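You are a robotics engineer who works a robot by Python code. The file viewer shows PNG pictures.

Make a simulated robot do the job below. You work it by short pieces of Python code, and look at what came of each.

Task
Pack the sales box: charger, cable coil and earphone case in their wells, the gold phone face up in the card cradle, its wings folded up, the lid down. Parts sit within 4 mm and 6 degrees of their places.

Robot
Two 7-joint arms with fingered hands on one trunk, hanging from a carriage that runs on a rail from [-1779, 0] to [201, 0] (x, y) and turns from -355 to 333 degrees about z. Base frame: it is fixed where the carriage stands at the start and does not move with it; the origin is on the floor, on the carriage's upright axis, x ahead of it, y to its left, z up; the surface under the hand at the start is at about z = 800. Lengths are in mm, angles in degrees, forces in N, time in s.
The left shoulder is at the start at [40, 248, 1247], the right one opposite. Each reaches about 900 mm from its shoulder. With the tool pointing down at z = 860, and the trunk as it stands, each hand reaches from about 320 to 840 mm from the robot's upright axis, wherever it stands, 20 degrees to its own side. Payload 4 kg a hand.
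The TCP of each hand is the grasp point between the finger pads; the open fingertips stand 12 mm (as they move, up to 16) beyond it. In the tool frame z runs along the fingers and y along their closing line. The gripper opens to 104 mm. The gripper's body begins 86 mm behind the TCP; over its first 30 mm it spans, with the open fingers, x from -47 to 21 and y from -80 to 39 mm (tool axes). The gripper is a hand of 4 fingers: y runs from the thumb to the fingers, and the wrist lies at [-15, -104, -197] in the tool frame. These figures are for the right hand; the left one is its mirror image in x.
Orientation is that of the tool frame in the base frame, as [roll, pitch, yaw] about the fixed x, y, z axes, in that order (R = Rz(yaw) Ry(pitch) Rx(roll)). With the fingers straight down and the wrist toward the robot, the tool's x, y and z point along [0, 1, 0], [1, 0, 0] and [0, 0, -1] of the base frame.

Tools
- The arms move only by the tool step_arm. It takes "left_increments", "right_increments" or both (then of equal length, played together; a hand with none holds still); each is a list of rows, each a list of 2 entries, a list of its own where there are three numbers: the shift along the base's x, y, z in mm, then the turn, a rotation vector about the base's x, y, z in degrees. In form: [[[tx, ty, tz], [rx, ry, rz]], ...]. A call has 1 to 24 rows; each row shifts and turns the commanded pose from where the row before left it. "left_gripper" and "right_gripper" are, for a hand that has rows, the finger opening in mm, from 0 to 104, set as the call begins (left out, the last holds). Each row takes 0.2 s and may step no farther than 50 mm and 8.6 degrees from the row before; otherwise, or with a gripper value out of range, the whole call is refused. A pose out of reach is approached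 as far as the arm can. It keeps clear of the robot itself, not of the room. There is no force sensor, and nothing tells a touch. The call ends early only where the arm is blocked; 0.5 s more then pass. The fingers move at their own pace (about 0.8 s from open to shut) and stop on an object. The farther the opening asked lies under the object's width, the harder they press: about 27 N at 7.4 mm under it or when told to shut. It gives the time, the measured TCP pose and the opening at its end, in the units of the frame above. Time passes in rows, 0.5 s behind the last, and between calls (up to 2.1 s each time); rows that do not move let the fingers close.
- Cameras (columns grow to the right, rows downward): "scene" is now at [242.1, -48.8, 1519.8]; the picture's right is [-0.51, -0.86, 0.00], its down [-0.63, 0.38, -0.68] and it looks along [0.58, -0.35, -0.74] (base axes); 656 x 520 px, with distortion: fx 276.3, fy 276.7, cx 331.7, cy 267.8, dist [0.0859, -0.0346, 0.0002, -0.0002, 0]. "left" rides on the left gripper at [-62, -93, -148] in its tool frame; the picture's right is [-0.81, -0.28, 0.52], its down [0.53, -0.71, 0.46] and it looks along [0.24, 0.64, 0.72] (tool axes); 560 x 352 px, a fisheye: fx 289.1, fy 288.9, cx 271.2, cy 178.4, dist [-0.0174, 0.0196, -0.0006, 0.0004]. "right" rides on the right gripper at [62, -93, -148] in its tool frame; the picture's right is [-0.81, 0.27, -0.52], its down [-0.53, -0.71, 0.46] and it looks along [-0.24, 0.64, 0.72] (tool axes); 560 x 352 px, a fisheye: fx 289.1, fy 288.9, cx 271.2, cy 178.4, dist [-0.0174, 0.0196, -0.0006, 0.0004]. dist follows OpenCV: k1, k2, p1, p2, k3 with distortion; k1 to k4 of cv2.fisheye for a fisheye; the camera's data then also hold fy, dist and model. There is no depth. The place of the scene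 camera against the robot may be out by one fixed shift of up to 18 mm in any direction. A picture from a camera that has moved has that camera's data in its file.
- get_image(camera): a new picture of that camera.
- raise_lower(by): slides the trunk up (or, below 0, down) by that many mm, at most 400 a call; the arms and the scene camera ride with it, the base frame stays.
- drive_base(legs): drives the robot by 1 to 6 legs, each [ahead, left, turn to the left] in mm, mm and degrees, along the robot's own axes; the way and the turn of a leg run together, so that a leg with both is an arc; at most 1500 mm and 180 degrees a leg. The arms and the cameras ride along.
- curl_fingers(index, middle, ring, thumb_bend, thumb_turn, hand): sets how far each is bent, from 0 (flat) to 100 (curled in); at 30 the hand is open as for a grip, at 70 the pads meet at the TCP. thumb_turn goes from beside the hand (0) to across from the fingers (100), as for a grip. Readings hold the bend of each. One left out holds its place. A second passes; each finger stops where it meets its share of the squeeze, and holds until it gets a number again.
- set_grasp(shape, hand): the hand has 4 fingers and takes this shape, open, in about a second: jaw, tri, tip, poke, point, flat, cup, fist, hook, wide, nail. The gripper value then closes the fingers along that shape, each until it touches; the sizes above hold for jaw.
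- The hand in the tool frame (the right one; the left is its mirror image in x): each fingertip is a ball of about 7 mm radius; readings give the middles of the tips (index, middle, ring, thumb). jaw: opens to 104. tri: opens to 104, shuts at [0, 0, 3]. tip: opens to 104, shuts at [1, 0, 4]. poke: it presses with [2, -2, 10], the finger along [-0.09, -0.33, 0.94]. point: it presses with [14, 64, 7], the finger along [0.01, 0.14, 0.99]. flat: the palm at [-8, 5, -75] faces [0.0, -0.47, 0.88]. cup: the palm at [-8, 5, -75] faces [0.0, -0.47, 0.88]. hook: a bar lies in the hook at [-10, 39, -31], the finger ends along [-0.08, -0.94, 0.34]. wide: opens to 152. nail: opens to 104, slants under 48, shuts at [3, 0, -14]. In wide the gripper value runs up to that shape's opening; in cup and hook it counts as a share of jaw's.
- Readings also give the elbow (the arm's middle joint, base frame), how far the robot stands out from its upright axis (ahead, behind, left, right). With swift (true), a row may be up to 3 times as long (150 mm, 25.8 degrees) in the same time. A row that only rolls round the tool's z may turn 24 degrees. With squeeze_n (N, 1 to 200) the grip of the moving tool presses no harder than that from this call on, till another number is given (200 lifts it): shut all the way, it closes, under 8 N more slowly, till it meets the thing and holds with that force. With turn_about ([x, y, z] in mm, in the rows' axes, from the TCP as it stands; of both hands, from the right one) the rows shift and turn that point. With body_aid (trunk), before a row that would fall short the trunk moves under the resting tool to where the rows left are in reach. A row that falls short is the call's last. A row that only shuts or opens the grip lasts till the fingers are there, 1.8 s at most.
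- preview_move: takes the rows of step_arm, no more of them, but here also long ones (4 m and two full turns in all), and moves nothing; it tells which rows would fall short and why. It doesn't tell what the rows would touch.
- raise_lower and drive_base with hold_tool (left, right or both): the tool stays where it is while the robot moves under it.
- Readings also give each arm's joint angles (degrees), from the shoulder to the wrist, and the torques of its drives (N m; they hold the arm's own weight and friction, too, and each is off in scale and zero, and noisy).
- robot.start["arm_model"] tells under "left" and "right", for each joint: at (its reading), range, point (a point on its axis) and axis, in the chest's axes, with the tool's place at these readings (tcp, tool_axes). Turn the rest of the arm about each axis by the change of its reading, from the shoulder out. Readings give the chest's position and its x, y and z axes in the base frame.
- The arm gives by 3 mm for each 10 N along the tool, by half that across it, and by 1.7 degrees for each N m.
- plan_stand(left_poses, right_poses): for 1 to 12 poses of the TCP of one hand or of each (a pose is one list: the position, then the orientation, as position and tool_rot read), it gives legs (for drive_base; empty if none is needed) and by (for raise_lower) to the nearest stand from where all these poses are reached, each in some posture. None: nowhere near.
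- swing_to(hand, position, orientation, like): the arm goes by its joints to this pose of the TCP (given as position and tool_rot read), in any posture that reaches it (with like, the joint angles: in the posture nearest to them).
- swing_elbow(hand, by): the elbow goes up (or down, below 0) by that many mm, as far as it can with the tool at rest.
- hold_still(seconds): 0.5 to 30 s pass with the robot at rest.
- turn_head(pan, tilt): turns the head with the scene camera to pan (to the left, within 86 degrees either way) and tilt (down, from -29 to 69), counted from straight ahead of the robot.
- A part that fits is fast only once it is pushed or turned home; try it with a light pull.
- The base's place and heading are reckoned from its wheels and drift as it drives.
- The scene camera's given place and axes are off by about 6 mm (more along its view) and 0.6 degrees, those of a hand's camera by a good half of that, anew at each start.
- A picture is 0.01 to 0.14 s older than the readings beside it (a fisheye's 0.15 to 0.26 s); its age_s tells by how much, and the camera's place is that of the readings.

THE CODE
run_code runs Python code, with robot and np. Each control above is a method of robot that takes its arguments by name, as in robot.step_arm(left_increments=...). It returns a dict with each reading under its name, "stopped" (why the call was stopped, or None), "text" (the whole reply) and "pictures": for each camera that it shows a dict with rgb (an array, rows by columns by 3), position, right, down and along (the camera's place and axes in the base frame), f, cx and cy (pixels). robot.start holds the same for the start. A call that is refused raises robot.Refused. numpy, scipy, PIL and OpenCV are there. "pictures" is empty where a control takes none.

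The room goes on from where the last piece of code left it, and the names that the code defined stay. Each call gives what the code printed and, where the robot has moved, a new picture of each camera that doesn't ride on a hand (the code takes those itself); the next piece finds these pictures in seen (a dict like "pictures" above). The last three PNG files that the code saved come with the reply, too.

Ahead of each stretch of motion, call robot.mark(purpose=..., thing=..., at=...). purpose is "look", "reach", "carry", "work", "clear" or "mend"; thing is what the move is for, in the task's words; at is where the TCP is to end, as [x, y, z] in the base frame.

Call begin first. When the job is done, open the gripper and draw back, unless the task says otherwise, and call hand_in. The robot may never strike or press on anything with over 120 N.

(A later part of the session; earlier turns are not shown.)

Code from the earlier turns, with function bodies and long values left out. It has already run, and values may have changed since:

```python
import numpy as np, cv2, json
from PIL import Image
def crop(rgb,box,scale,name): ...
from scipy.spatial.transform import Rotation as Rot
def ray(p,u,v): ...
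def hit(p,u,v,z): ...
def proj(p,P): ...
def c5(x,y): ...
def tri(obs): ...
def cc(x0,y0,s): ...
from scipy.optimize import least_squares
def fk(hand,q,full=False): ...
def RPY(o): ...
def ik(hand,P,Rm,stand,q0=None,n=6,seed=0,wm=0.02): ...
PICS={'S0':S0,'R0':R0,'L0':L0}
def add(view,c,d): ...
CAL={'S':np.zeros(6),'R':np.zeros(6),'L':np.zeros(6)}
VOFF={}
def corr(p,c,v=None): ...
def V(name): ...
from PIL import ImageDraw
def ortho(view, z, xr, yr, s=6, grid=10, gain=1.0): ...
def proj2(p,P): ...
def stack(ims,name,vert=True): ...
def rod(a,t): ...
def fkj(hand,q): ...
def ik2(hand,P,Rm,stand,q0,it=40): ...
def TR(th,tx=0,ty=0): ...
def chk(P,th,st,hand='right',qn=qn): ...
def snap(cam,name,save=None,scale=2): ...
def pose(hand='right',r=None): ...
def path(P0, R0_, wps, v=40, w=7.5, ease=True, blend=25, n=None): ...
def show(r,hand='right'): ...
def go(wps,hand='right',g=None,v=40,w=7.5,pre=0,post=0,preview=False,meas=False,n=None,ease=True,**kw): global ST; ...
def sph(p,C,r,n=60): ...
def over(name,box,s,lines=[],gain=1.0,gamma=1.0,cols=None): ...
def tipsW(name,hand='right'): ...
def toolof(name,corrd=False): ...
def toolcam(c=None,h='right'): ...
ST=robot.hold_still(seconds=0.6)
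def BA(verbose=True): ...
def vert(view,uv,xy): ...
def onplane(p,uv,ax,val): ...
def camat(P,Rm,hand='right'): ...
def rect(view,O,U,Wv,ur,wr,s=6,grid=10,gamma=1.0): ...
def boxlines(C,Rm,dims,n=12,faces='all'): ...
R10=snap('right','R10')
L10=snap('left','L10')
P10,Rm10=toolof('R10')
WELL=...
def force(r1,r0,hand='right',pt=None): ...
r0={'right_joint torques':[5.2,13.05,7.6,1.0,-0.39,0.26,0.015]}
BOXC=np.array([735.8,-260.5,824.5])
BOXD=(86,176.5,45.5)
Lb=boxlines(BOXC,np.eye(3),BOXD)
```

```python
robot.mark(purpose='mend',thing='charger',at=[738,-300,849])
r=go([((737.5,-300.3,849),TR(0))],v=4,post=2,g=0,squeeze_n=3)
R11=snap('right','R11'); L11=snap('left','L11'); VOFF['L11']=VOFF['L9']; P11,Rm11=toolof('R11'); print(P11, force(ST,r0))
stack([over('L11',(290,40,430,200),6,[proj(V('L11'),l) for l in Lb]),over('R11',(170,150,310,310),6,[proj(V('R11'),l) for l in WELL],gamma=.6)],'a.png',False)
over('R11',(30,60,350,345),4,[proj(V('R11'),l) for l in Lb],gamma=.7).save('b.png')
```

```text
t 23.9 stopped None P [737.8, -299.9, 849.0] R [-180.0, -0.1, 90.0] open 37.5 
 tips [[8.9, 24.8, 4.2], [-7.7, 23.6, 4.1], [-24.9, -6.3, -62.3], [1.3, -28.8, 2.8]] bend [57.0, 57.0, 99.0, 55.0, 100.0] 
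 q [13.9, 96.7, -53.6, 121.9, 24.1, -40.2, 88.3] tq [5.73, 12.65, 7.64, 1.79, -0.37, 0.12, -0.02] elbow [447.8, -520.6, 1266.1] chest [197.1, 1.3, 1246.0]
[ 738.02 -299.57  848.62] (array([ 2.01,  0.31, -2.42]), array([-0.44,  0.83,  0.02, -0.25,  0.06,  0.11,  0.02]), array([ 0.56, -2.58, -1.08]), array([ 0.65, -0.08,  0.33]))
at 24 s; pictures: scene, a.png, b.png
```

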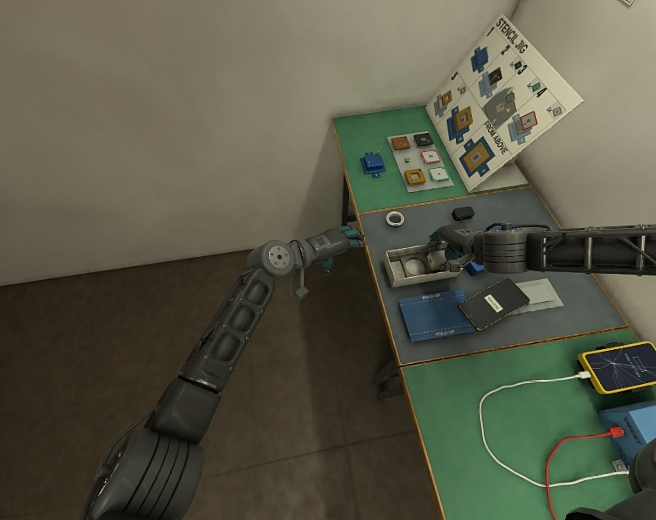

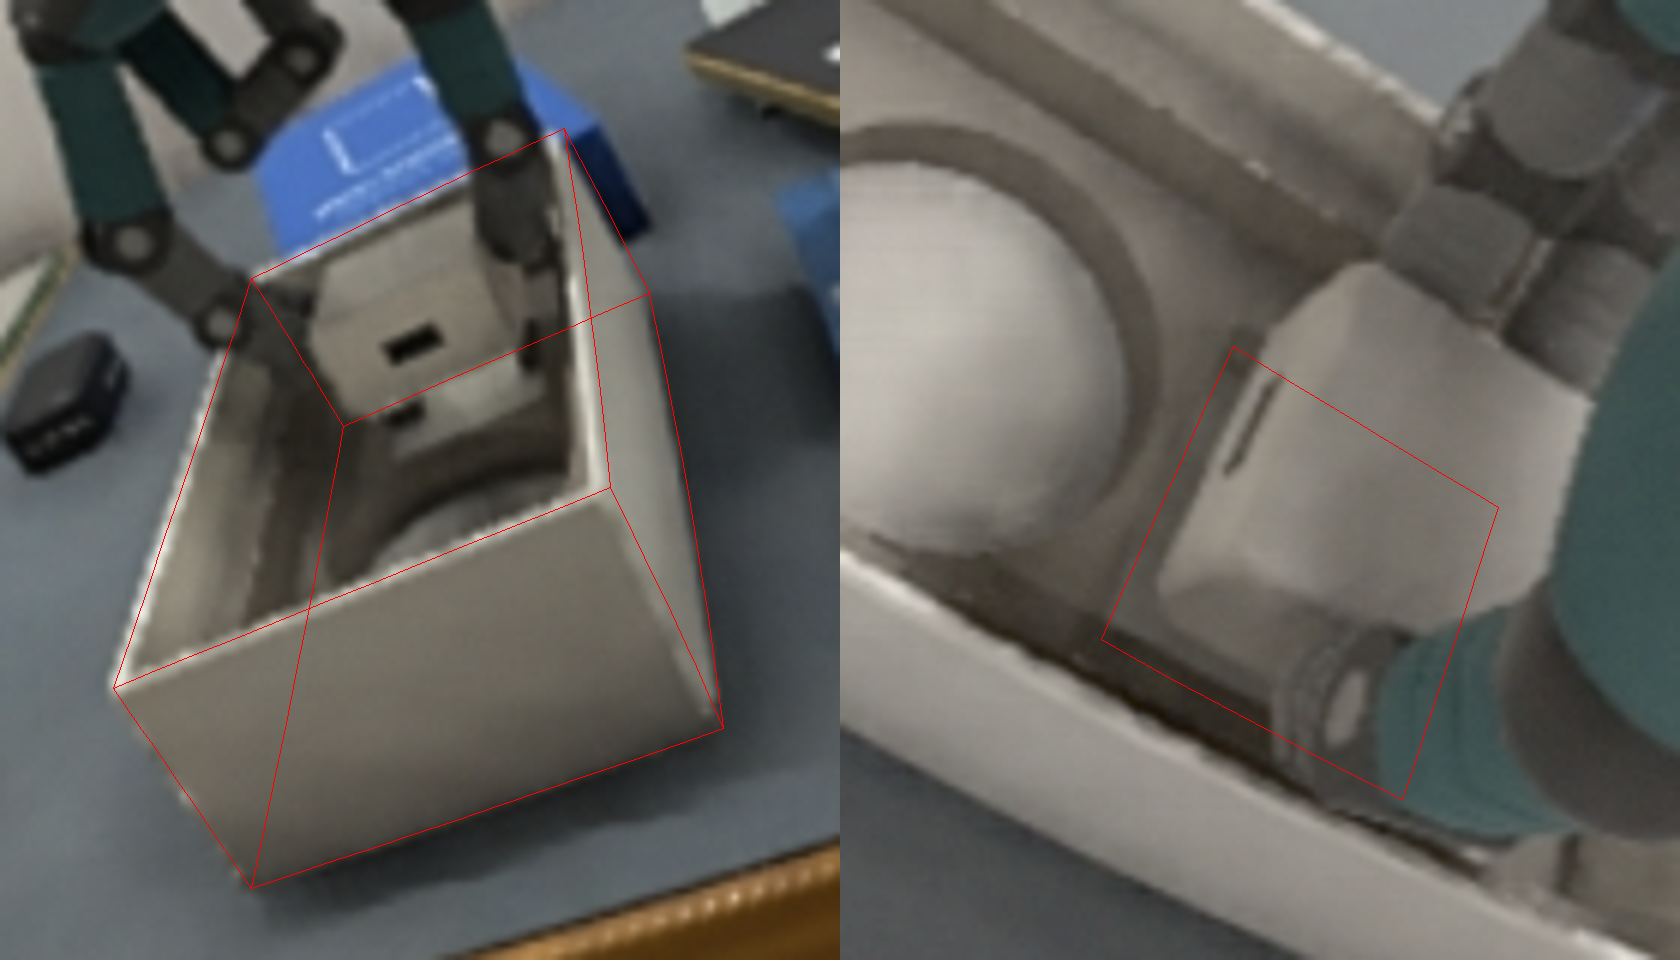

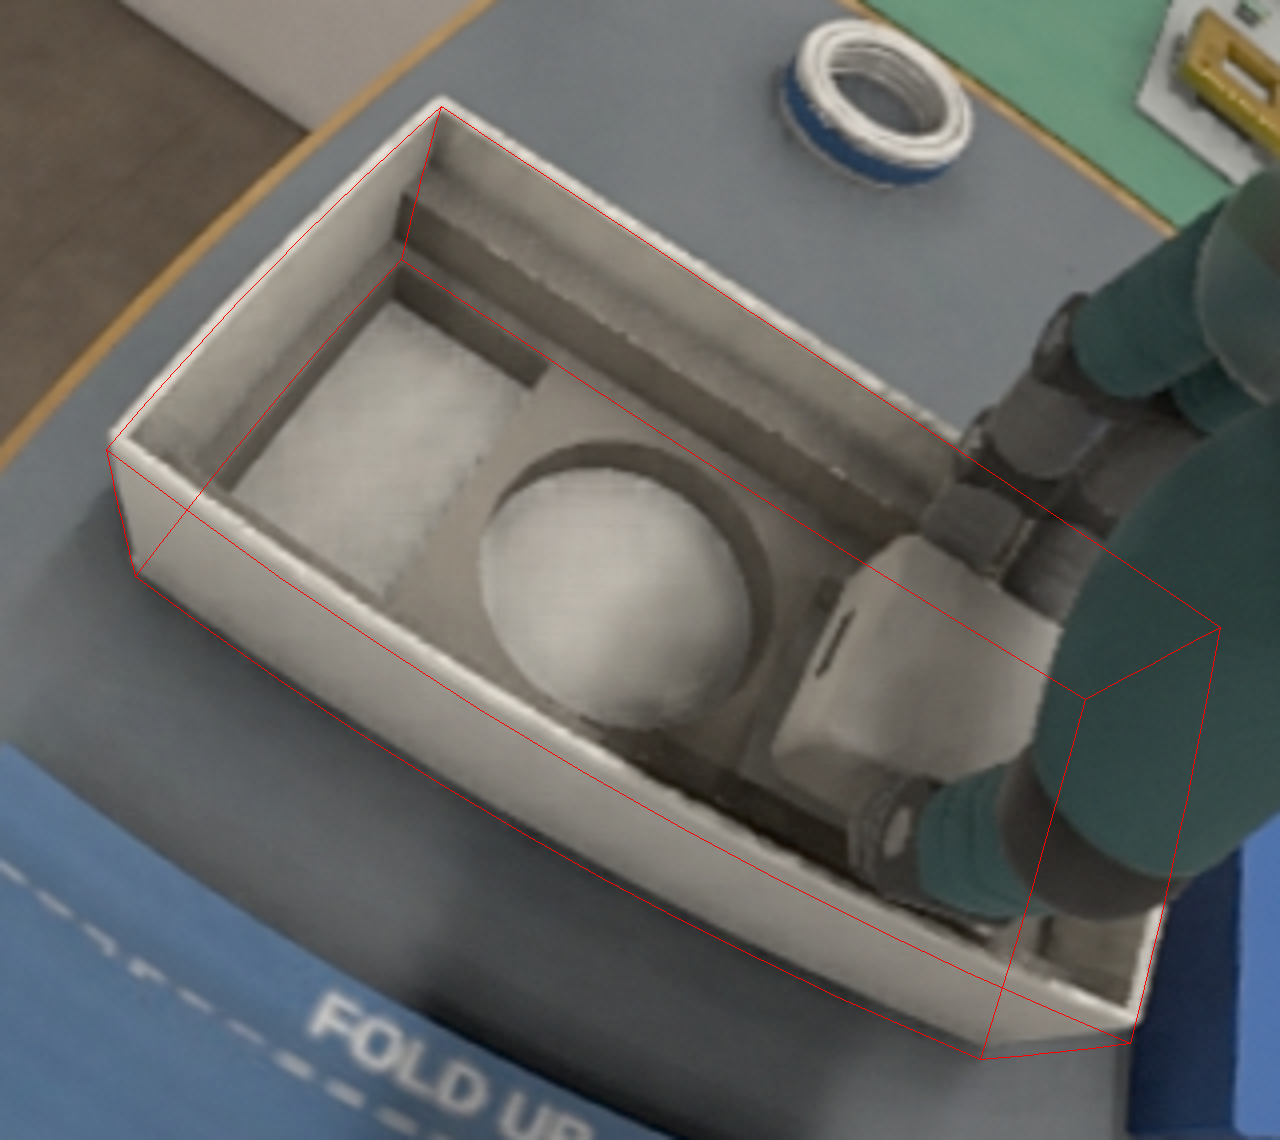

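```python
from scipy.ndimage import map_coordinates, gaussian_filter
def gray(name,ch=None):
    im=PICS[name]['rgb'].astype(float); g=im.mean(2) if ch is None else im@np.array(ch,float)
    return g
def seg(a,b,step=3.0,trim=2.0):
    a=np.array(a,float);b=np.array(b,float);L=np.linalg.norm(b-a);t=np.arange(trim,L-trim+1e-6,step)/L
    return a+t[:,None]*(b-a),np.tile((b-a)/L,(len(t),1))
def circ(c,r,n=48):
    t=np.linspace(0,2*np.pi,n,endpoint=False); return np.array(c)+r*np.stack([np.cos(t),np.sin(t),0*t],1),np.stack([-np.sin(t),np.cos(t),0*t],1)
def rectsegs(x0,x1,y0,y1,z,**k): return [seg((x0,y0,z),(x1,y0,z),**k),seg((x1,y0,z),(x1,y1,z),**k),seg((x1,y1,z),(x0,y1,z),**k),seg((x0,y1,z),(x0,y0,z),**k)]
def xf(par,P,vec=False):
    Rm=Rot.from_euler('xyz',par[3:6],degrees=True).as_matrix(); return P@Rm.T+(0 if vec else par[:3])
def edgefit(views,model,par,free,rad=(4,2.5,1.5,1.5),thr=3.0,prior=None,ch=None,verbose=True):
    # views: {name:(visible(P_world,uv)->mask)}, model: par-> list of (pts,tangents,kind) in the world
    par=np.array(par,float); G={n:gaussian_filter(gray(n,ch),0.5) for n in views}; cams={n:V(n) for n in views}; p0=par.copy()
    for R_ in rad:
        M=model(par); P=np.concatenate([m[0] for m in M]);T=np.concatenate([m[1] for m in M]);K=np.concatenate([[m[2]]*len(m[0]) for m in M]); data=[]
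        for n,vis in views.items():
            uv=proj2(cams[n],P); t=proj2(cams[n],P+T*.5)-uv; t/=np.linalg.norm(t,axis=1)[:,None]; nr=np.stack([t[:,1],-t[:,0]],1)
            H,W=G[n].shape; ok=(uv[:,0]>4)&(uv[:,0]<W-5)&(uv[:,1]>4)&(uv[:,1]<H-5)&vis(P,uv)
            s=np.arange(-R_-1.5,R_+1.51,.1); prof=0
            for o in(-1,0,1):
                q=uv[:,None]+s[None,:,None]*nr[:,None]+o*t[:,None]; prof=prof+map_coordinates(G[n],[q[...,1],q[...,0]],order=3,mode='nearest')/3
            d1=(prof[:,20:-10]-prof[:,10:-20]); d2=prof[:,15:-15]-np.maximum(prof[:,:-30],prof[:,30:])*0-(prof[:,:-30]+prof[:,30:])/2; ss=s[15:-15]
            sc=np.where((K=='r')[:,None],d2,np.where((K=='+')[:,None],d1,np.where((K=='-')[:,None],-d1,np.abs(d1))))
            j=sc.argmax(1); ok&=(sc.max(1)>thr)&(j>0)&(j<len(ss)-1)
            data.append((n,np.where(ok)[0],(uv+ss[j][:,None]*nr)[ok],nr[ok]))
        def f(x):
            q=par.copy();q[free]=x; Pq=np.concatenate([m[0] for m in model(q)])
            res=[((proj2(cams[n],Pq[i])-u)*nr).sum(1) for n,i,u,nr in data]
            if prior is not None: res.append((x-p0[free])/np.array(prior))
            return np.concatenate(res)
        s_=least_squares(f,par[free],loss='cauchy',f_scale=.4,diff_step=None,x_scale=1.); par[free]=s_.x
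    if verbose: print('fit',par.round(2),'n',[len(d[1]) for d in data],'med',np.median(np.abs(s_.fun)).round(2))
    global LASTFIT; LASTFIT=(data,model(par))
    return par
def drawfit(name,box,s,gamma=.7):
    data,M=LASTFIT; im=over(name,box,s,[proj2(V(name),m[0]) for m in M if len(m[0])>1],gamma=gamma); d=ImageDraw.Draw(im)
    for n,i,u,nr in data:
        if n==name:
            for q in (u-box[:2]+.5)*s-.5: d.ellipse([q[0]-1.5,q[1]-1.5,q[0]+1.5,q[1]+1.5],fill=(0,255,0))
    return im
HANDR=np.array([(235,215),(262,175),(272,150),(335,95),(560,95),(560,352),(430,352),(330,300),(262,305),(232,285),(218,250)],np.int32)
def handmask(poly):
    m=np.ones((352,560),np.uint8); cv2.fillPoly(m,[np.array(poly,np.int32)],0)
    return lambda uv: m[np.clip(uv[:,1].round().astype(int),0,351),np.clip(uv[:,0].round().astype(int),0,559)]>0
def boxvis(name,par,extra=None):
    C=V(name)['position']
    def f(P,uv):
        t=(par[2]+45.5-P[:,2])/(C[2]-P[:,2]); Q=P+t[:,None]*(C-P)-par[:3]
        t2=(par[2]+28.5-P[:,2])/(C[2]-P[:,2]); Q2=P+t2[:,None]*(C-P)-par[:3]
        ok=(t<0.005)|((np.abs(Q[:,0])<38.5)&(np.abs(Q[:,1])<84)&(np.abs(Q2[:,0])<32))
        return ok&(extra(uv) if extra else True)
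    return f
WELLS=['case','coil','chg']
def boxmodel(par):
    M=[(a,b,'r') for a,b in rectsegs(-42.1,42.1,-87.1,87.1,45.5,trim=4)]
    if 'coil' in WELLS: M+=[(*circ((0,12.2,15.7),26.85),'e')]
    if 'case' in WELLS: M+=[(a,b,'e') for a,b in rectsegs(-28.5,28.5,45.1,81.2,15.7)]
    if 'chg' in WELLS: M+=[(a,b,'e') for a,b in rectsegs(-21.6,21.6,-60.6,-19,15.7)[1:]]
    return [(xf(par,a),xf(par,b,True),k) for a,b,k in M]
B0=np.array([735.8,-260.5,801.5,0,0,0]); hm=handmask(HANDR)
for n in('R5','R6','R7','R9','R11'):
    print(n,end=' '); B=edgefit({n:boxvis(n,B0,hm)},boxmodel,B0,[0,1,5],rad=(5,3,1.5,1.5)); print(n,end=' '); B=edgefit({n:boxvis(n,B0,hm)},boxmodel,B,[0,1,2,5])
drawfit('R11',(30,60,350,345),4).save('a.png')
for n in('L9','L11'):
    print(n,end=' '); edgefit({n:lambda P,uv:(P[:,2]>840)&(P[:,1]>-280)|((P[:,2]>840)&(P[:,0]<700))},boxmodel,B0,[0,1,5],rad=(3,1.5,1.5))
print('usb',tri([(V('R11'),cc(170,150,6)(1252-840,424)),(V('L11'),cc(290,40,6)(413,346))]))
```

```text
R5 fit [ 735.74 -260.55  801.5     0.      0.     -0.03] n [236] med 0.2
R5 fit [ 735.45 -260.1   800.96    0.      0.     -0.06] n [236] med 0.1
R6 fit [ 735.27 -260.17  801.5     0.      0.     -0.21] n [297] med 0.21
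R6 fit [ 735.34 -260.42  801.92    0.      0.     -0.17] n [295] med 0.2
R7 fit [ 735.71 -259.63  801.5     0.      0.     -0.11] n [255] med 0.51
R7 fit [ 736.22 -260.66  803.13    0.      0.     -0.3 ] n [282] med 0.2
R9 fit [ 735.99 -260.43  801.5     0.      0.     -0.05] n [203] med 0.29
R9 fit [ 735.81 -260.44  801.83    0.      0.     -0.11] n [210] med 0.29
R11 fit [ 738.66 -258.93  801.5     0.      0.      0.32] n [202] med 0.49
R11 fit [ 737.8  -259.27  803.24    0.      0.      0.46] n [203] med 0.29
L9 fit [ 736.05 -260.62  801.5     0.      0.     -0.11] n [117] med 0.11
L11 fit [ 737.44 -260.05  801.5     0.      0.      0.1 ] n [117] med 0.2
usb (array([ 735.38, -279.69,  839.36]), array([0.45, 0.45]))
at 24 s; pictures: a.png
```

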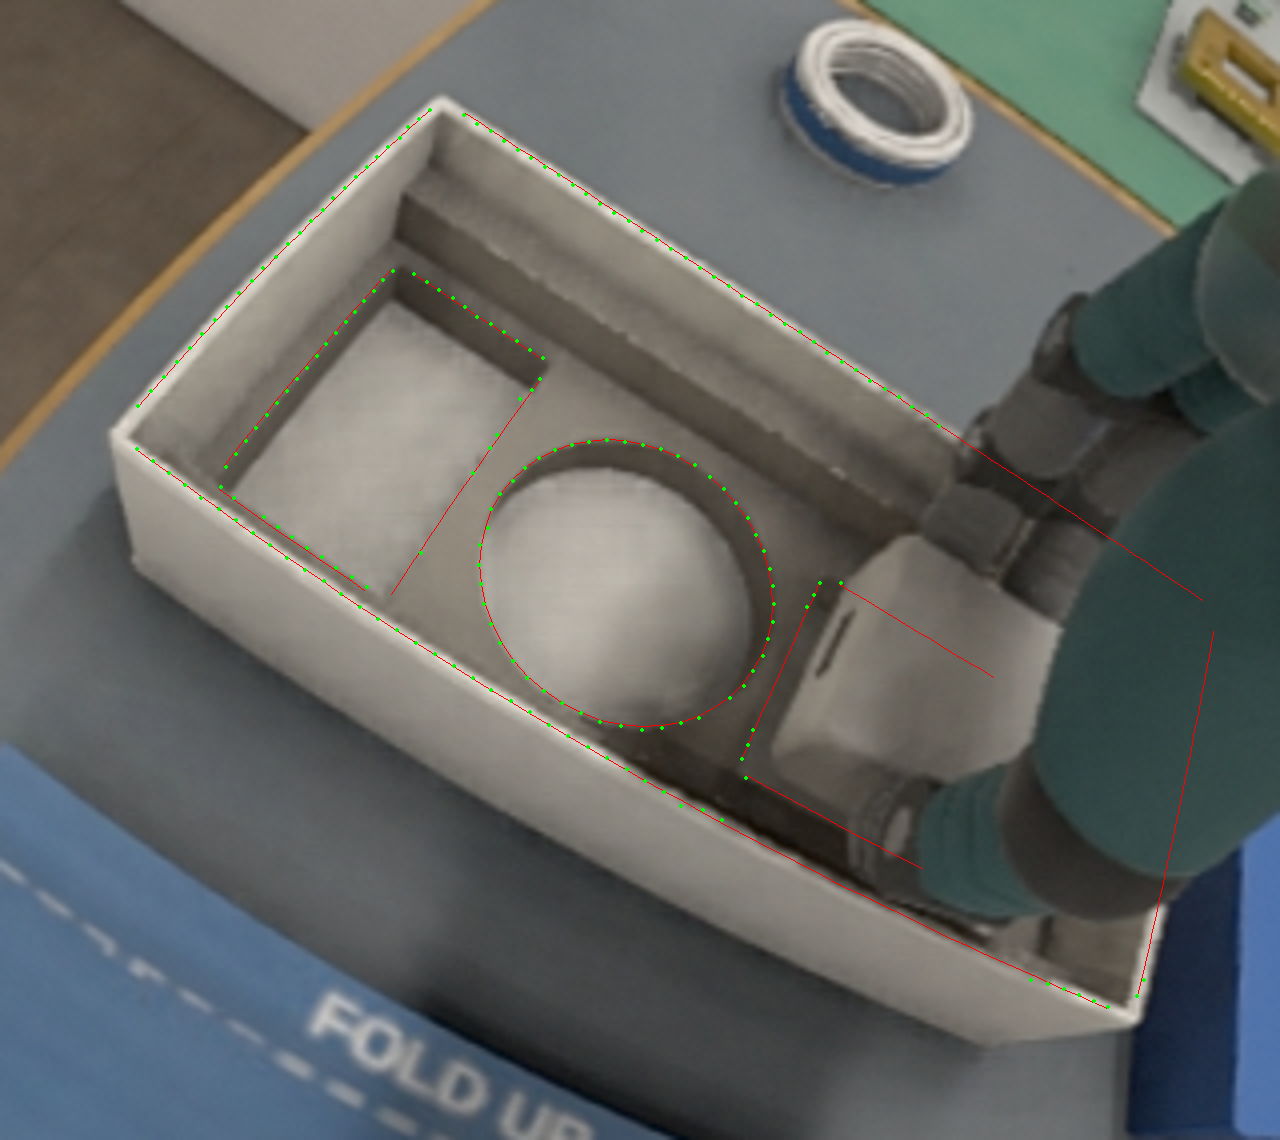

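```python
lvis=lambda P,uv:(P[:,2]>840)&((P[:,1]>-270)|(P[:,0]<700))
for n in('R9','R10','R11'):
    print(n,end=' '); edgefit({n:boxvis(n,B0,hm)},boxmodel,B0+[1.5,.5,.5,0,0,0],[0,1,2,3,4,5],rad=(6,4,2,1.5,1.5))
for n in('L9','L10','L11'):
    print(n,end=' '); edgefit({n:lvis},boxmodel,B0+[1.5,0,0,0,0,0],[0,2,4,5],rad=(5,3,1.5,1.5))
```

```text
R9 fit [ 736.08 -260.58  801.73   -0.76   -0.26   -0.33] n [186] med 0.21
R10 fit [ 735.86 -259.23  803.88   -0.77    2.4    -0.28] n [202] med 0.2
R11 fit [ 737.76 -259.38  803.45   -0.73   -0.02    0.19] n [202] med 0.2
L9 fit [ 735.71 -260.5   801.52    0.      0.35   -0.16] n [114] med 0.1
L10 fit [ 737.06 -260.5   802.81    0.      2.67   -0.14] n [113] med 0.1
L11 fit [ 737.37 -260.5   801.27    0.      0.21    0.05] n [114] med 0.12
at 24 s; pictures: none, as the robot has not moved
```

```python
robot.mark(purpose='carry',thing='charger',at=[740,-300,849])
r=go([((739.8,-300.5,849),TR(0))],v=2,post=1)
R12=snap('right','R12'); L12=snap('left','L12'); VOFF['L12']=VOFF['L9']
Bq=edgefit({'R12':boxvis('R12',B0,hm)},boxmodel,B0+[2,1,1,0,0,0],[0,1,2,3,4,5],rad=(5,3,1.5,1.5))
Bq=edgefit({'R12':boxvis('R12',B0,hm)},boxmodel,B0+[2,1,1,0,0,0],[0,1,2,5],rad=(5,3,1.5,1.5))
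P12,Rm12=toolof('R12'); wc=xf(Bq,np.array([[0,-39.8,15.7]]))[0]; ccn=P12+Rm12@[.6,-2.5,20]; print('well',wc,'charger',ccn)
err=np.abs(wc-ccn)[:2].max(); print(err)
if err<1.0:
    robot.mark(purpose='clear',thing='charger',at=[740,-300,849])
    ST=robot.curl_fingers(index=55.5,middle=55.5,thumb_bend=52.5,hand='right'); show(ST)
    R13=snap('right','R13'); L13=snap('left','L13'); VOFF['L13']=VOFF['L9']
    stack([over('L13',(290,40,430,200),6),over('R13',(170,150,310,310),6,gamma=.6)],'a.png',False)
```

```text
t 24.6 stopped None P [739.9, -298.9, 849.0] R [-180.0, -0.1, 90.0] open 37.5 
 tips [[8.9, 24.8, 4.2], [-7.7, 23.6, 4.1], [-24.9, -6.3, -62.3], [1.3, -28.8, 2.8]] bend [57.0, 57.0, 99.0, 55.0, 100.0] 
 q [13.9, 96.4, -53.4, 121.5, 24.5, -40.1, 87.7] tq [5.71, 13.23, 7.59, 1.64, -0.42, 0.21, 0.03] elbow [445.9, -521.1, 1263.2] chest [197.1, 1.3, 1246.0]
fit [ 737.75 -260.72  802.99   -1.     -0.16    0.09] n [203] med 0.2
fit [ 737.57 -260.62  802.98    0.      0.      0.44] n [199] med 0.3
well [ 737.88 -300.42  818.68] charger [ 737.28 -299.71  828.85]
0.7056152996216838
t 25.6 stopped None P [739.9, -298.9, 849.1] R [-180.0, -0.1, 90.0] open 43.9 
 tips [[8.6, 26.7, 3.7], [-8.8, 25.8, 4.1], [-25.1, -6.5, -60.7], [0.1, -31.9, 3.1]] bend [55.0, 55.0, 99.0, 52.0, 100.0] 
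 q [13.9, 96.4, -53.4, 121.5, 24.5, -40.2, 87.8] tq [5.27, 13.31, 7.21, 1.53, -0.39, 0.2, 0.02] elbow [445.9, -521.1, 1263.2] chest [197.1, 1.3, 1246.0]
at 26 s; pictures: scene, a.png
```

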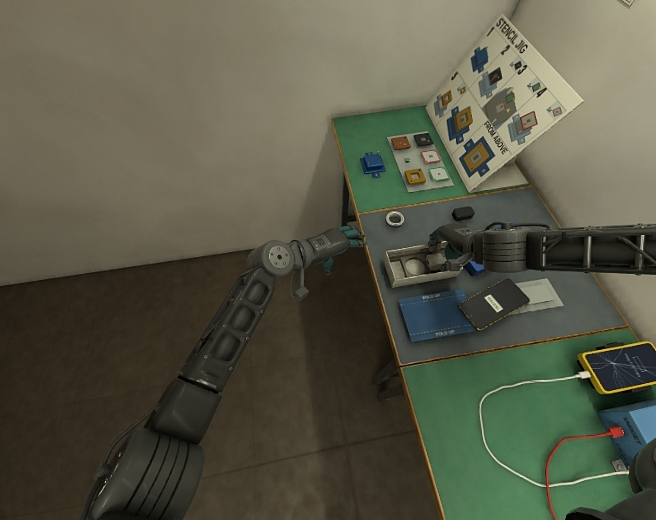

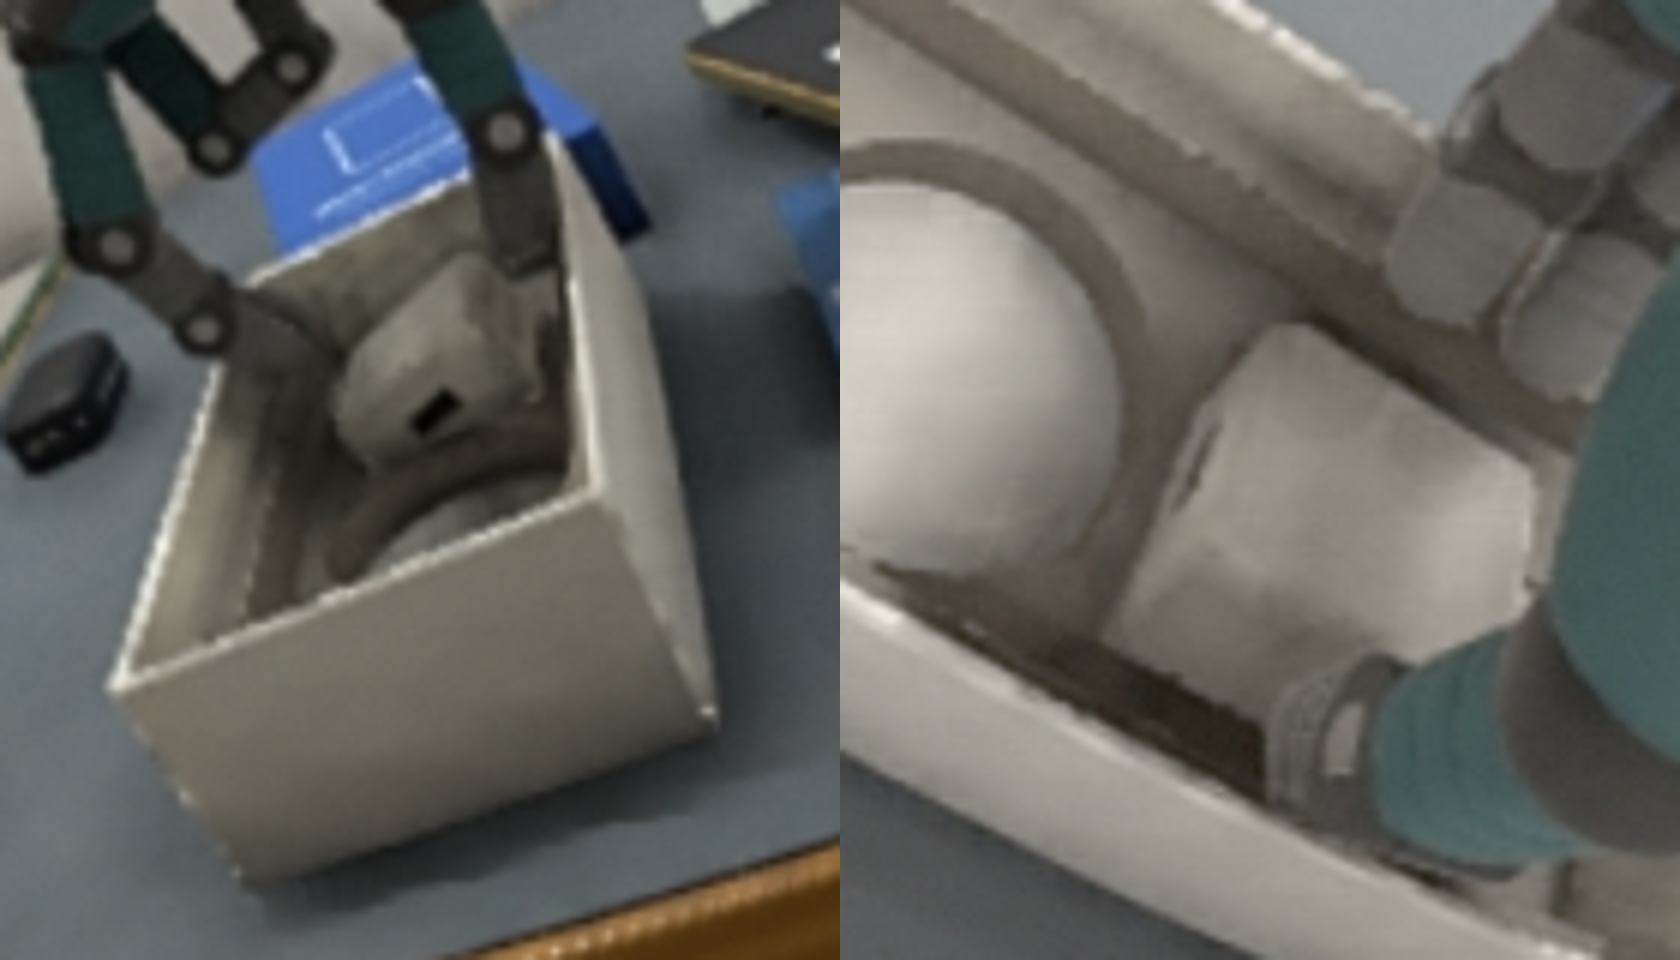

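```python
R14=snap('right','R14'); L14=snap('left','L14'); VOFF['L14']=VOFF['L9']
Bq=edgefit({'R14':boxvis('R14',B0,hm)},boxmodel,B0+[2,1,1,0,0,0],[0,1,2,3,4,5],rad=(5,3,1.5,1.5))
Bq=edgefit({'R14':boxvis('R14',B0,hm)},boxmodel,B0+[2,1,1,0,0,0],[0,1,2,5],rad=(5,3,1.5,1.5))
usb,e=tri([(V('R14'),cc(170,150,6)(1197-840,470)),(V('L14'),cc(290,40,6)(436,412))]); print(usb,e)
def chg_over(nR,nL,usb,ang,name='a.png'):
    Rm=Rot.from_euler('xyz',ang,degrees=True).as_matrix(); C=usb+Rm@[0,-19.2,0]; L=boxlines(C,Rm,(39.5,38.2,23.3)); Wl=[xf(Bq,a) for a,b in rectsegs(-21.6,21.6,-60.6,-19,15.7,trim=0,step=2)]
    stack([over(nL,(325,65,395,140),11,[proj(V(nL),l) for l in L+Wl],gamma=.7,cols=[(255,0,0)]*12+[(0,255,0)]*4),over(nR,(200,190,300,290),8,[proj(V(nR),l) for l in L+Wl],gamma=.7,cols=[(255,0,0)]*12+[(0,255,0)]*4)],name,False); print('centre',C)
chg_over('R14','L14',usb,[0,14,0])
stack([over('L14',(325,65,395,140),11,gamma=.7),over('R14',(200,190,300,290),8,gamma=.7)],'b.png',False)
```

```text
fit [ 737.35 -260.77  802.97   -0.96   -0.15    0.06] n [205] med 0.21
fit [ 737.23 -260.65  802.91    0.      0.      0.4 ] n [204] med 0.31
[ 738.14 -281.05  823.32] [0.1 0.1]
centre [ 738.14 -300.25  823.32]
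at 26 s; pictures: a.png, b.png
```

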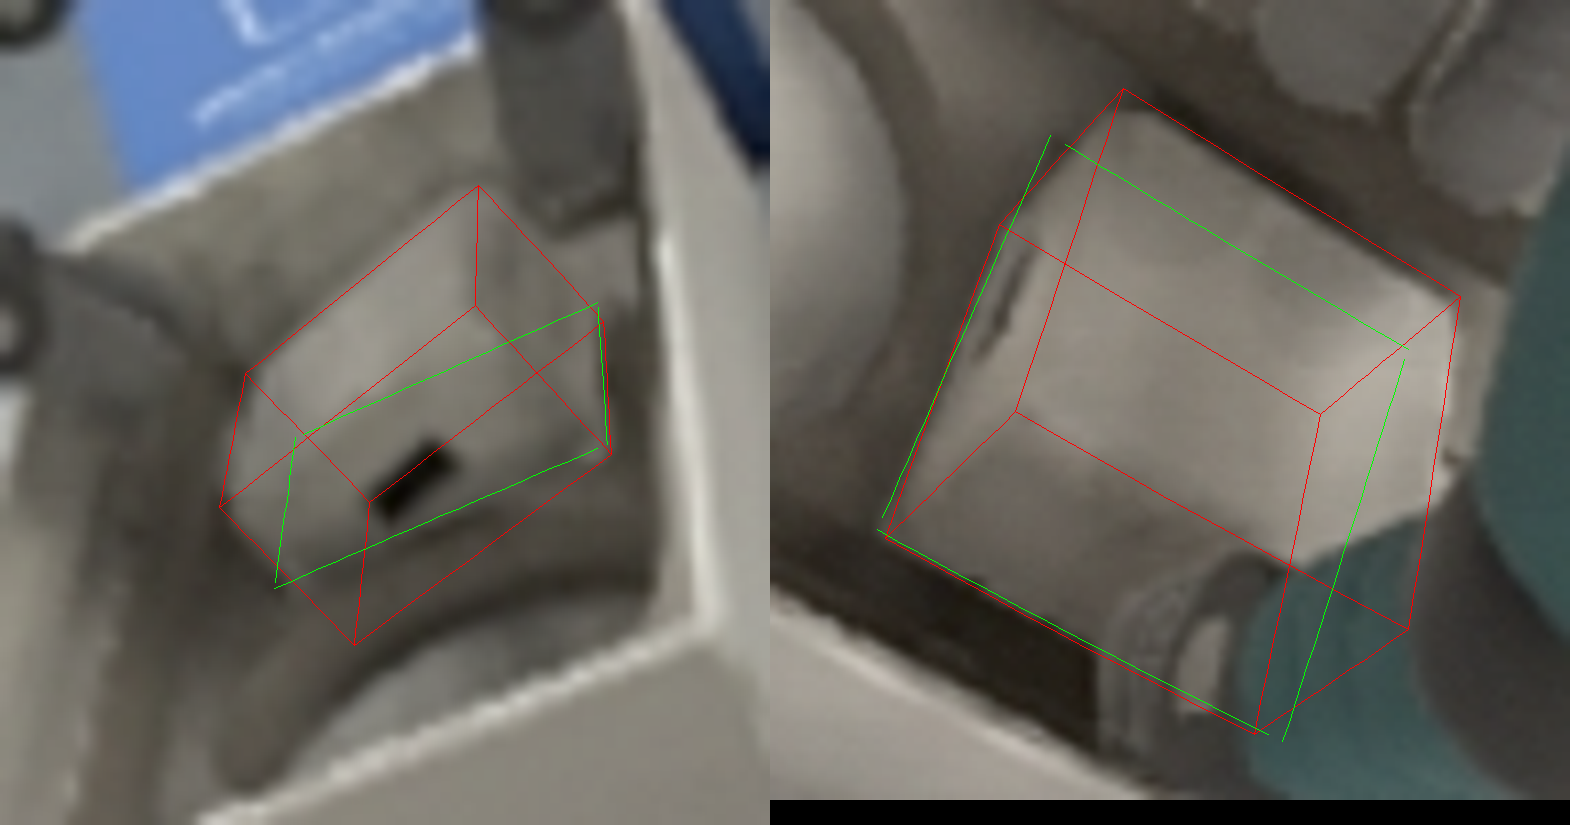

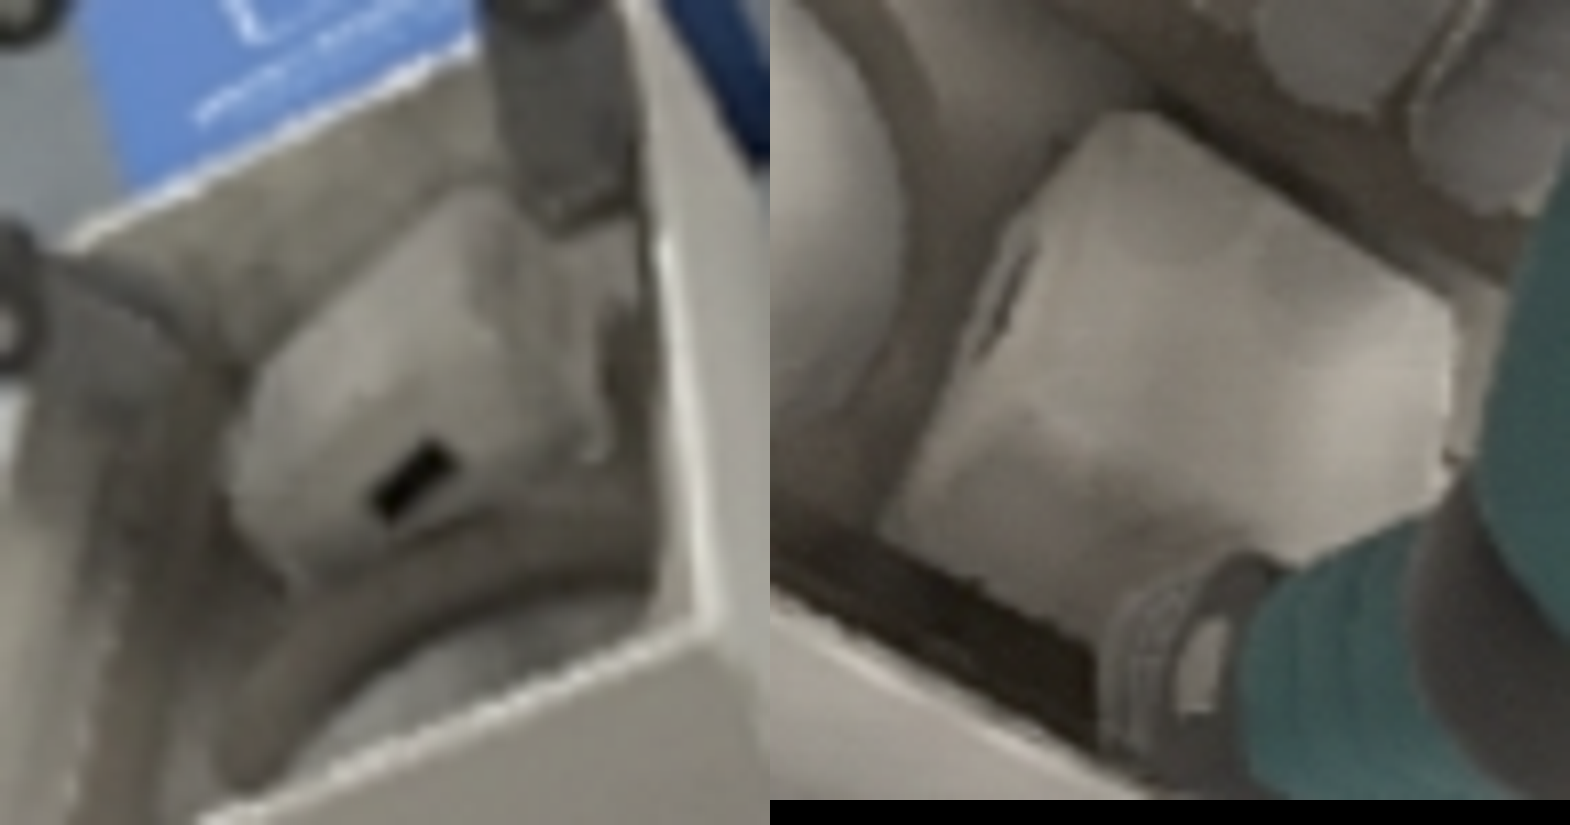

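```python
ST=robot.hold_still(seconds=0.5)
R15=snap('right','R15'); L15=snap('left','L15'); VOFF['L15']=VOFF['L9']
stack([over('L15',(325,65,395,140),11,gamma=.7),over('R15',(200,190,300,290),8,gamma=.7)],'b.png',False)
```

```text
at 26 s; pictures: scene, b.png
```

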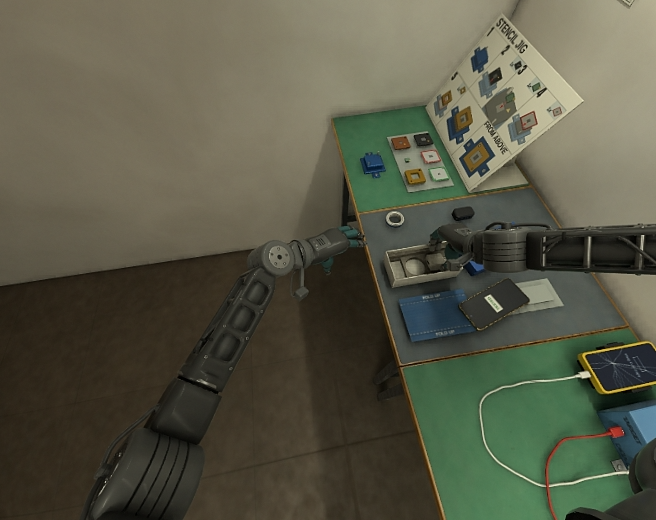

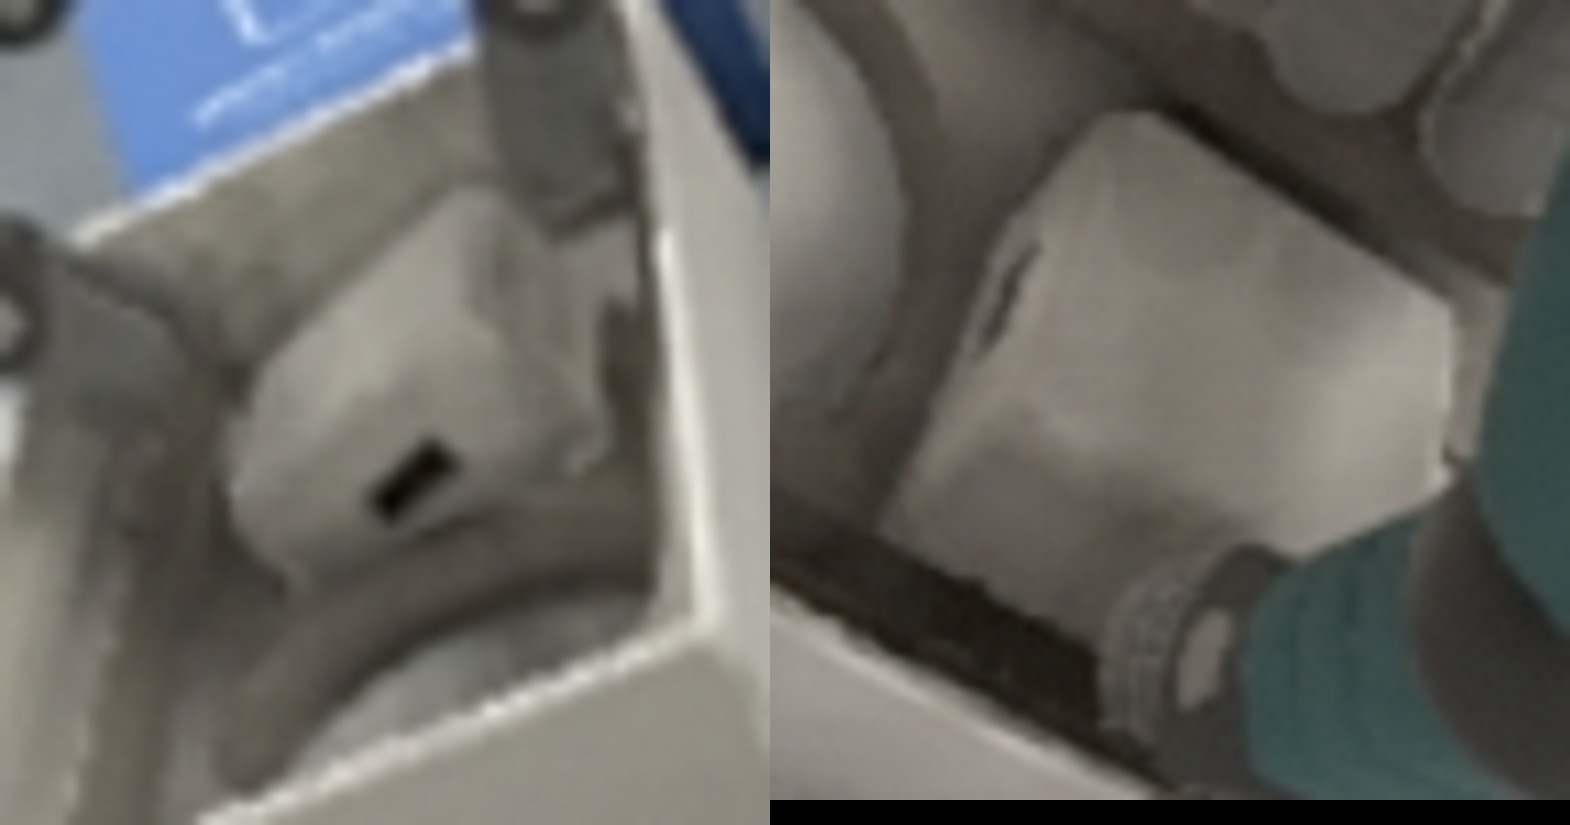

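```python
def sdf_ray(p,uv,C,Rm,dims,r):
    d=Rm.T@ray(p,*uv); o=Rm.T@(p['position']-C); t0=-o@d; t=t0+np.linspace(-60,60,1201); Q=np.abs(o+t[:,None]*d)-(np.array(dims)/2-r)
    return (np.linalg.norm(np.maximum(Q,0),axis=1)+np.minimum(Q.max(1),0)-r).min()
sil5=[cc(0,0,6)(*a) for a in[(872,688),(850,698),(800,752),(760,782),(700,838),(668,865),(657,930),(665,960),(750,1040),(860,1130),(890,1130),(1075,905),(1088,865),(1075,838),(980,768),(895,700)]]
sil6=[cc(0,0,4)(*a) for a in[(985,812),(965,818),(920,872),(885,950),(864,1012),(875,1035),(950,1075),(1020,826),(1120,888),(1150,915)]]
def f(x):
    Rm=RPY([0,0,x[2]]); C=np.array([x[0],x[1],801.5+x[5]/2])
    return [sdf_ray(V('R5'),u,C,Rm,x[3:6],x[6]) for u in sil5]+[sdf_ray(V('R6'),u,C,Rm,x[3:6],x[6]) for u in sil6]
s_=least_squares(f,[823,-304,74.3,40,38.5,24,2.5],diff_step=None,loss='soft_l1',f_scale=.3); print(s_.x,np.abs(s_.fun).mean()); CD=s_.x[3:6];CR=s_.x[6]
cl=cc(325,65,11);cr=cc(200,190,8)
silL=[cl(*a) for a in[(470,186),(430,210),(350,285),(270,360),(245,400),(228,470),(235,520),(270,570),(605,440)]]
silR=[cr(*a) for a in[(360,110),(330,118),(290,165),(240,225),(200,295),(150,420),(112,520),(420,122),(560,215),(660,292),(681,325),(680,440),(660,500)]]
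Bq=edgefit({'R15':boxvis('R15',B0,hm)},boxmodel,B0+[2,1,1,0,0,0],[0,1,2,5],rad=(5,3,1.5,1.5))
BL=edgefit({'L15':lvis},boxmodel,B0+[1.5,0,0,0,0,0],[0,1,2,5],rad=(5,3,1.5,1.5))
VOFF['R15']=np.r_[0,0,801.5-Bq[2],0,0,0]; Bq[2]=801.5
def f(x):
    Rm=RPY(x[3:6]); C=x[:3]; u=C+Rm@[0,CD[1]/2,0]
    return np.r_[[sdf_ray(V('L15'),u_,C,Rm,CD,CR) for u_ in silL],[sdf_ray(V('R15'),u_,C,Rm,CD,CR) for u_ in silR],proj(V('L15'),u)[0]-cl(415,482),proj(V('R15'),u)[0]-cr(238,300)]
s_=least_squares(f,[738,-300,822,0,14,0],loss='soft_l1',f_scale=.3); print(s_.x,np.abs(s_.fun).round(1))
Rm=RPY(s_.x[3:6])
for sx in(-1,1):
    for sy in(-1,1): print(sx,sy,s_.x[:3]+Rm@(CD/2*[sx,sy,-1]),'top',s_.x[:3]+Rm@(CD/2*[sx,sy,1]))
print(xf(Bq,np.array([[-21.6,-60.6,15.7],[21.6,-19,15.7]])))
```

```text
[ 823.89 -303.7    75.29   42.98   40.58   23.43    4.73] 0.24904833162517187
fit [ 737.28 -260.55  802.79    0.      0.      0.46] n [200] med 0.31
fit [ 737.66 -261.13  800.97    0.      0.      0.16] n [114] med 0.2
[ 736.8  -299.81  824.67   -2.12   15.15   -3.75] [0.1 0.9 0.  0.8 0.8 0.9 0.  1.2 0.4 0.4 0.  0.1 0.1 0.8 0.3 1.3 0.7 0.7 0.3 0.9 0.7 0.1 0.2 0.1 1.  0.8]
-1 -1 [ 711.89 -318.94  819.71] top [ 718.05 -318.47  842.31]
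-1 1 [ 714.15 -278.44  818.25] top [ 720.31 -277.98  840.86]
1 -1 [ 753.29 -321.65  808.48] top [ 759.45 -321.18  831.08]
1 1 [ 755.55 -281.16  807.02] top [ 761.71 -280.69  829.63]
[[ 716.16 -321.32  817.2 ]
 [ 759.03 -279.38  817.2 ]]
at 26 s; pictures: none, as the robot has not moved
```

```python
def Ry(a): return Rot.from_euler('y',a,degrees=True).as_matrix()
def Rx(a): return Rot.from_euler('x',a,degrees=True).as_matrix()
def Rz(a): return Rot.from_euler('z',a,degrees=True).as_matrix()
robot.mark(purpose='mend',thing='charger',at=[740,-299,834])
u=Ry(14.5)@[0,0,1]; G=np.array([739.9,-299.3,833.5]); RG=Ry(14.5)@TR(89)
wp=[((740,-299.5,864),TR(3)),(G+u*30,Ry(13)@TR(82)),(G+u*20,RG)]
rr=go(wp,preview=True,v=25,w=8)
if 'every row is in reach' in rr['text']:
    r=go(wp,v=25,w=8,post=2)
    R16=snap('right','R16','r.png'); L16=snap('left','L16'); VOFF['L16']=VOFF['L9']
    stack([over('L16',(290,30,430,190),6,gamma=.8),over('R16',(170,150,330,310),6,gamma=.7)],'b.png',False)
```

```text
13 every row is in reach
right fingertips at the last pose, as now bent (base frame): [[738.0, -272.0, 851.0], [754.0, -274.0, 846.0], [784.0, -306.0, 906.0], [743.0, -331.0, 850.0]]
t 29.5 stopped None P [743.5, -299.4, 852.6] R [-179.7, -14.6, 178.9] open 43.4 
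 tips [[6.4, 26.5, 4.4], [-11.1, 26.2, 3.4], [-25.1, -6.5, -60.7], [0.1, -31.9, 3.1]] bend [55.0, 55.0, 99.0, 52.0, 100.0] 
 q [17.9, 72.9, -33.1, 79.7, 116.4, -76.2, -75.9] tq [7.91, 13.88, 8.1, 1.99, 0.49, 0.08, 0.02] elbow [481.1, -484.7, 1148.0] chest [197.1, 1.2, 1246.4]
at 30 s; pictures: scene, r.png, b.png
```

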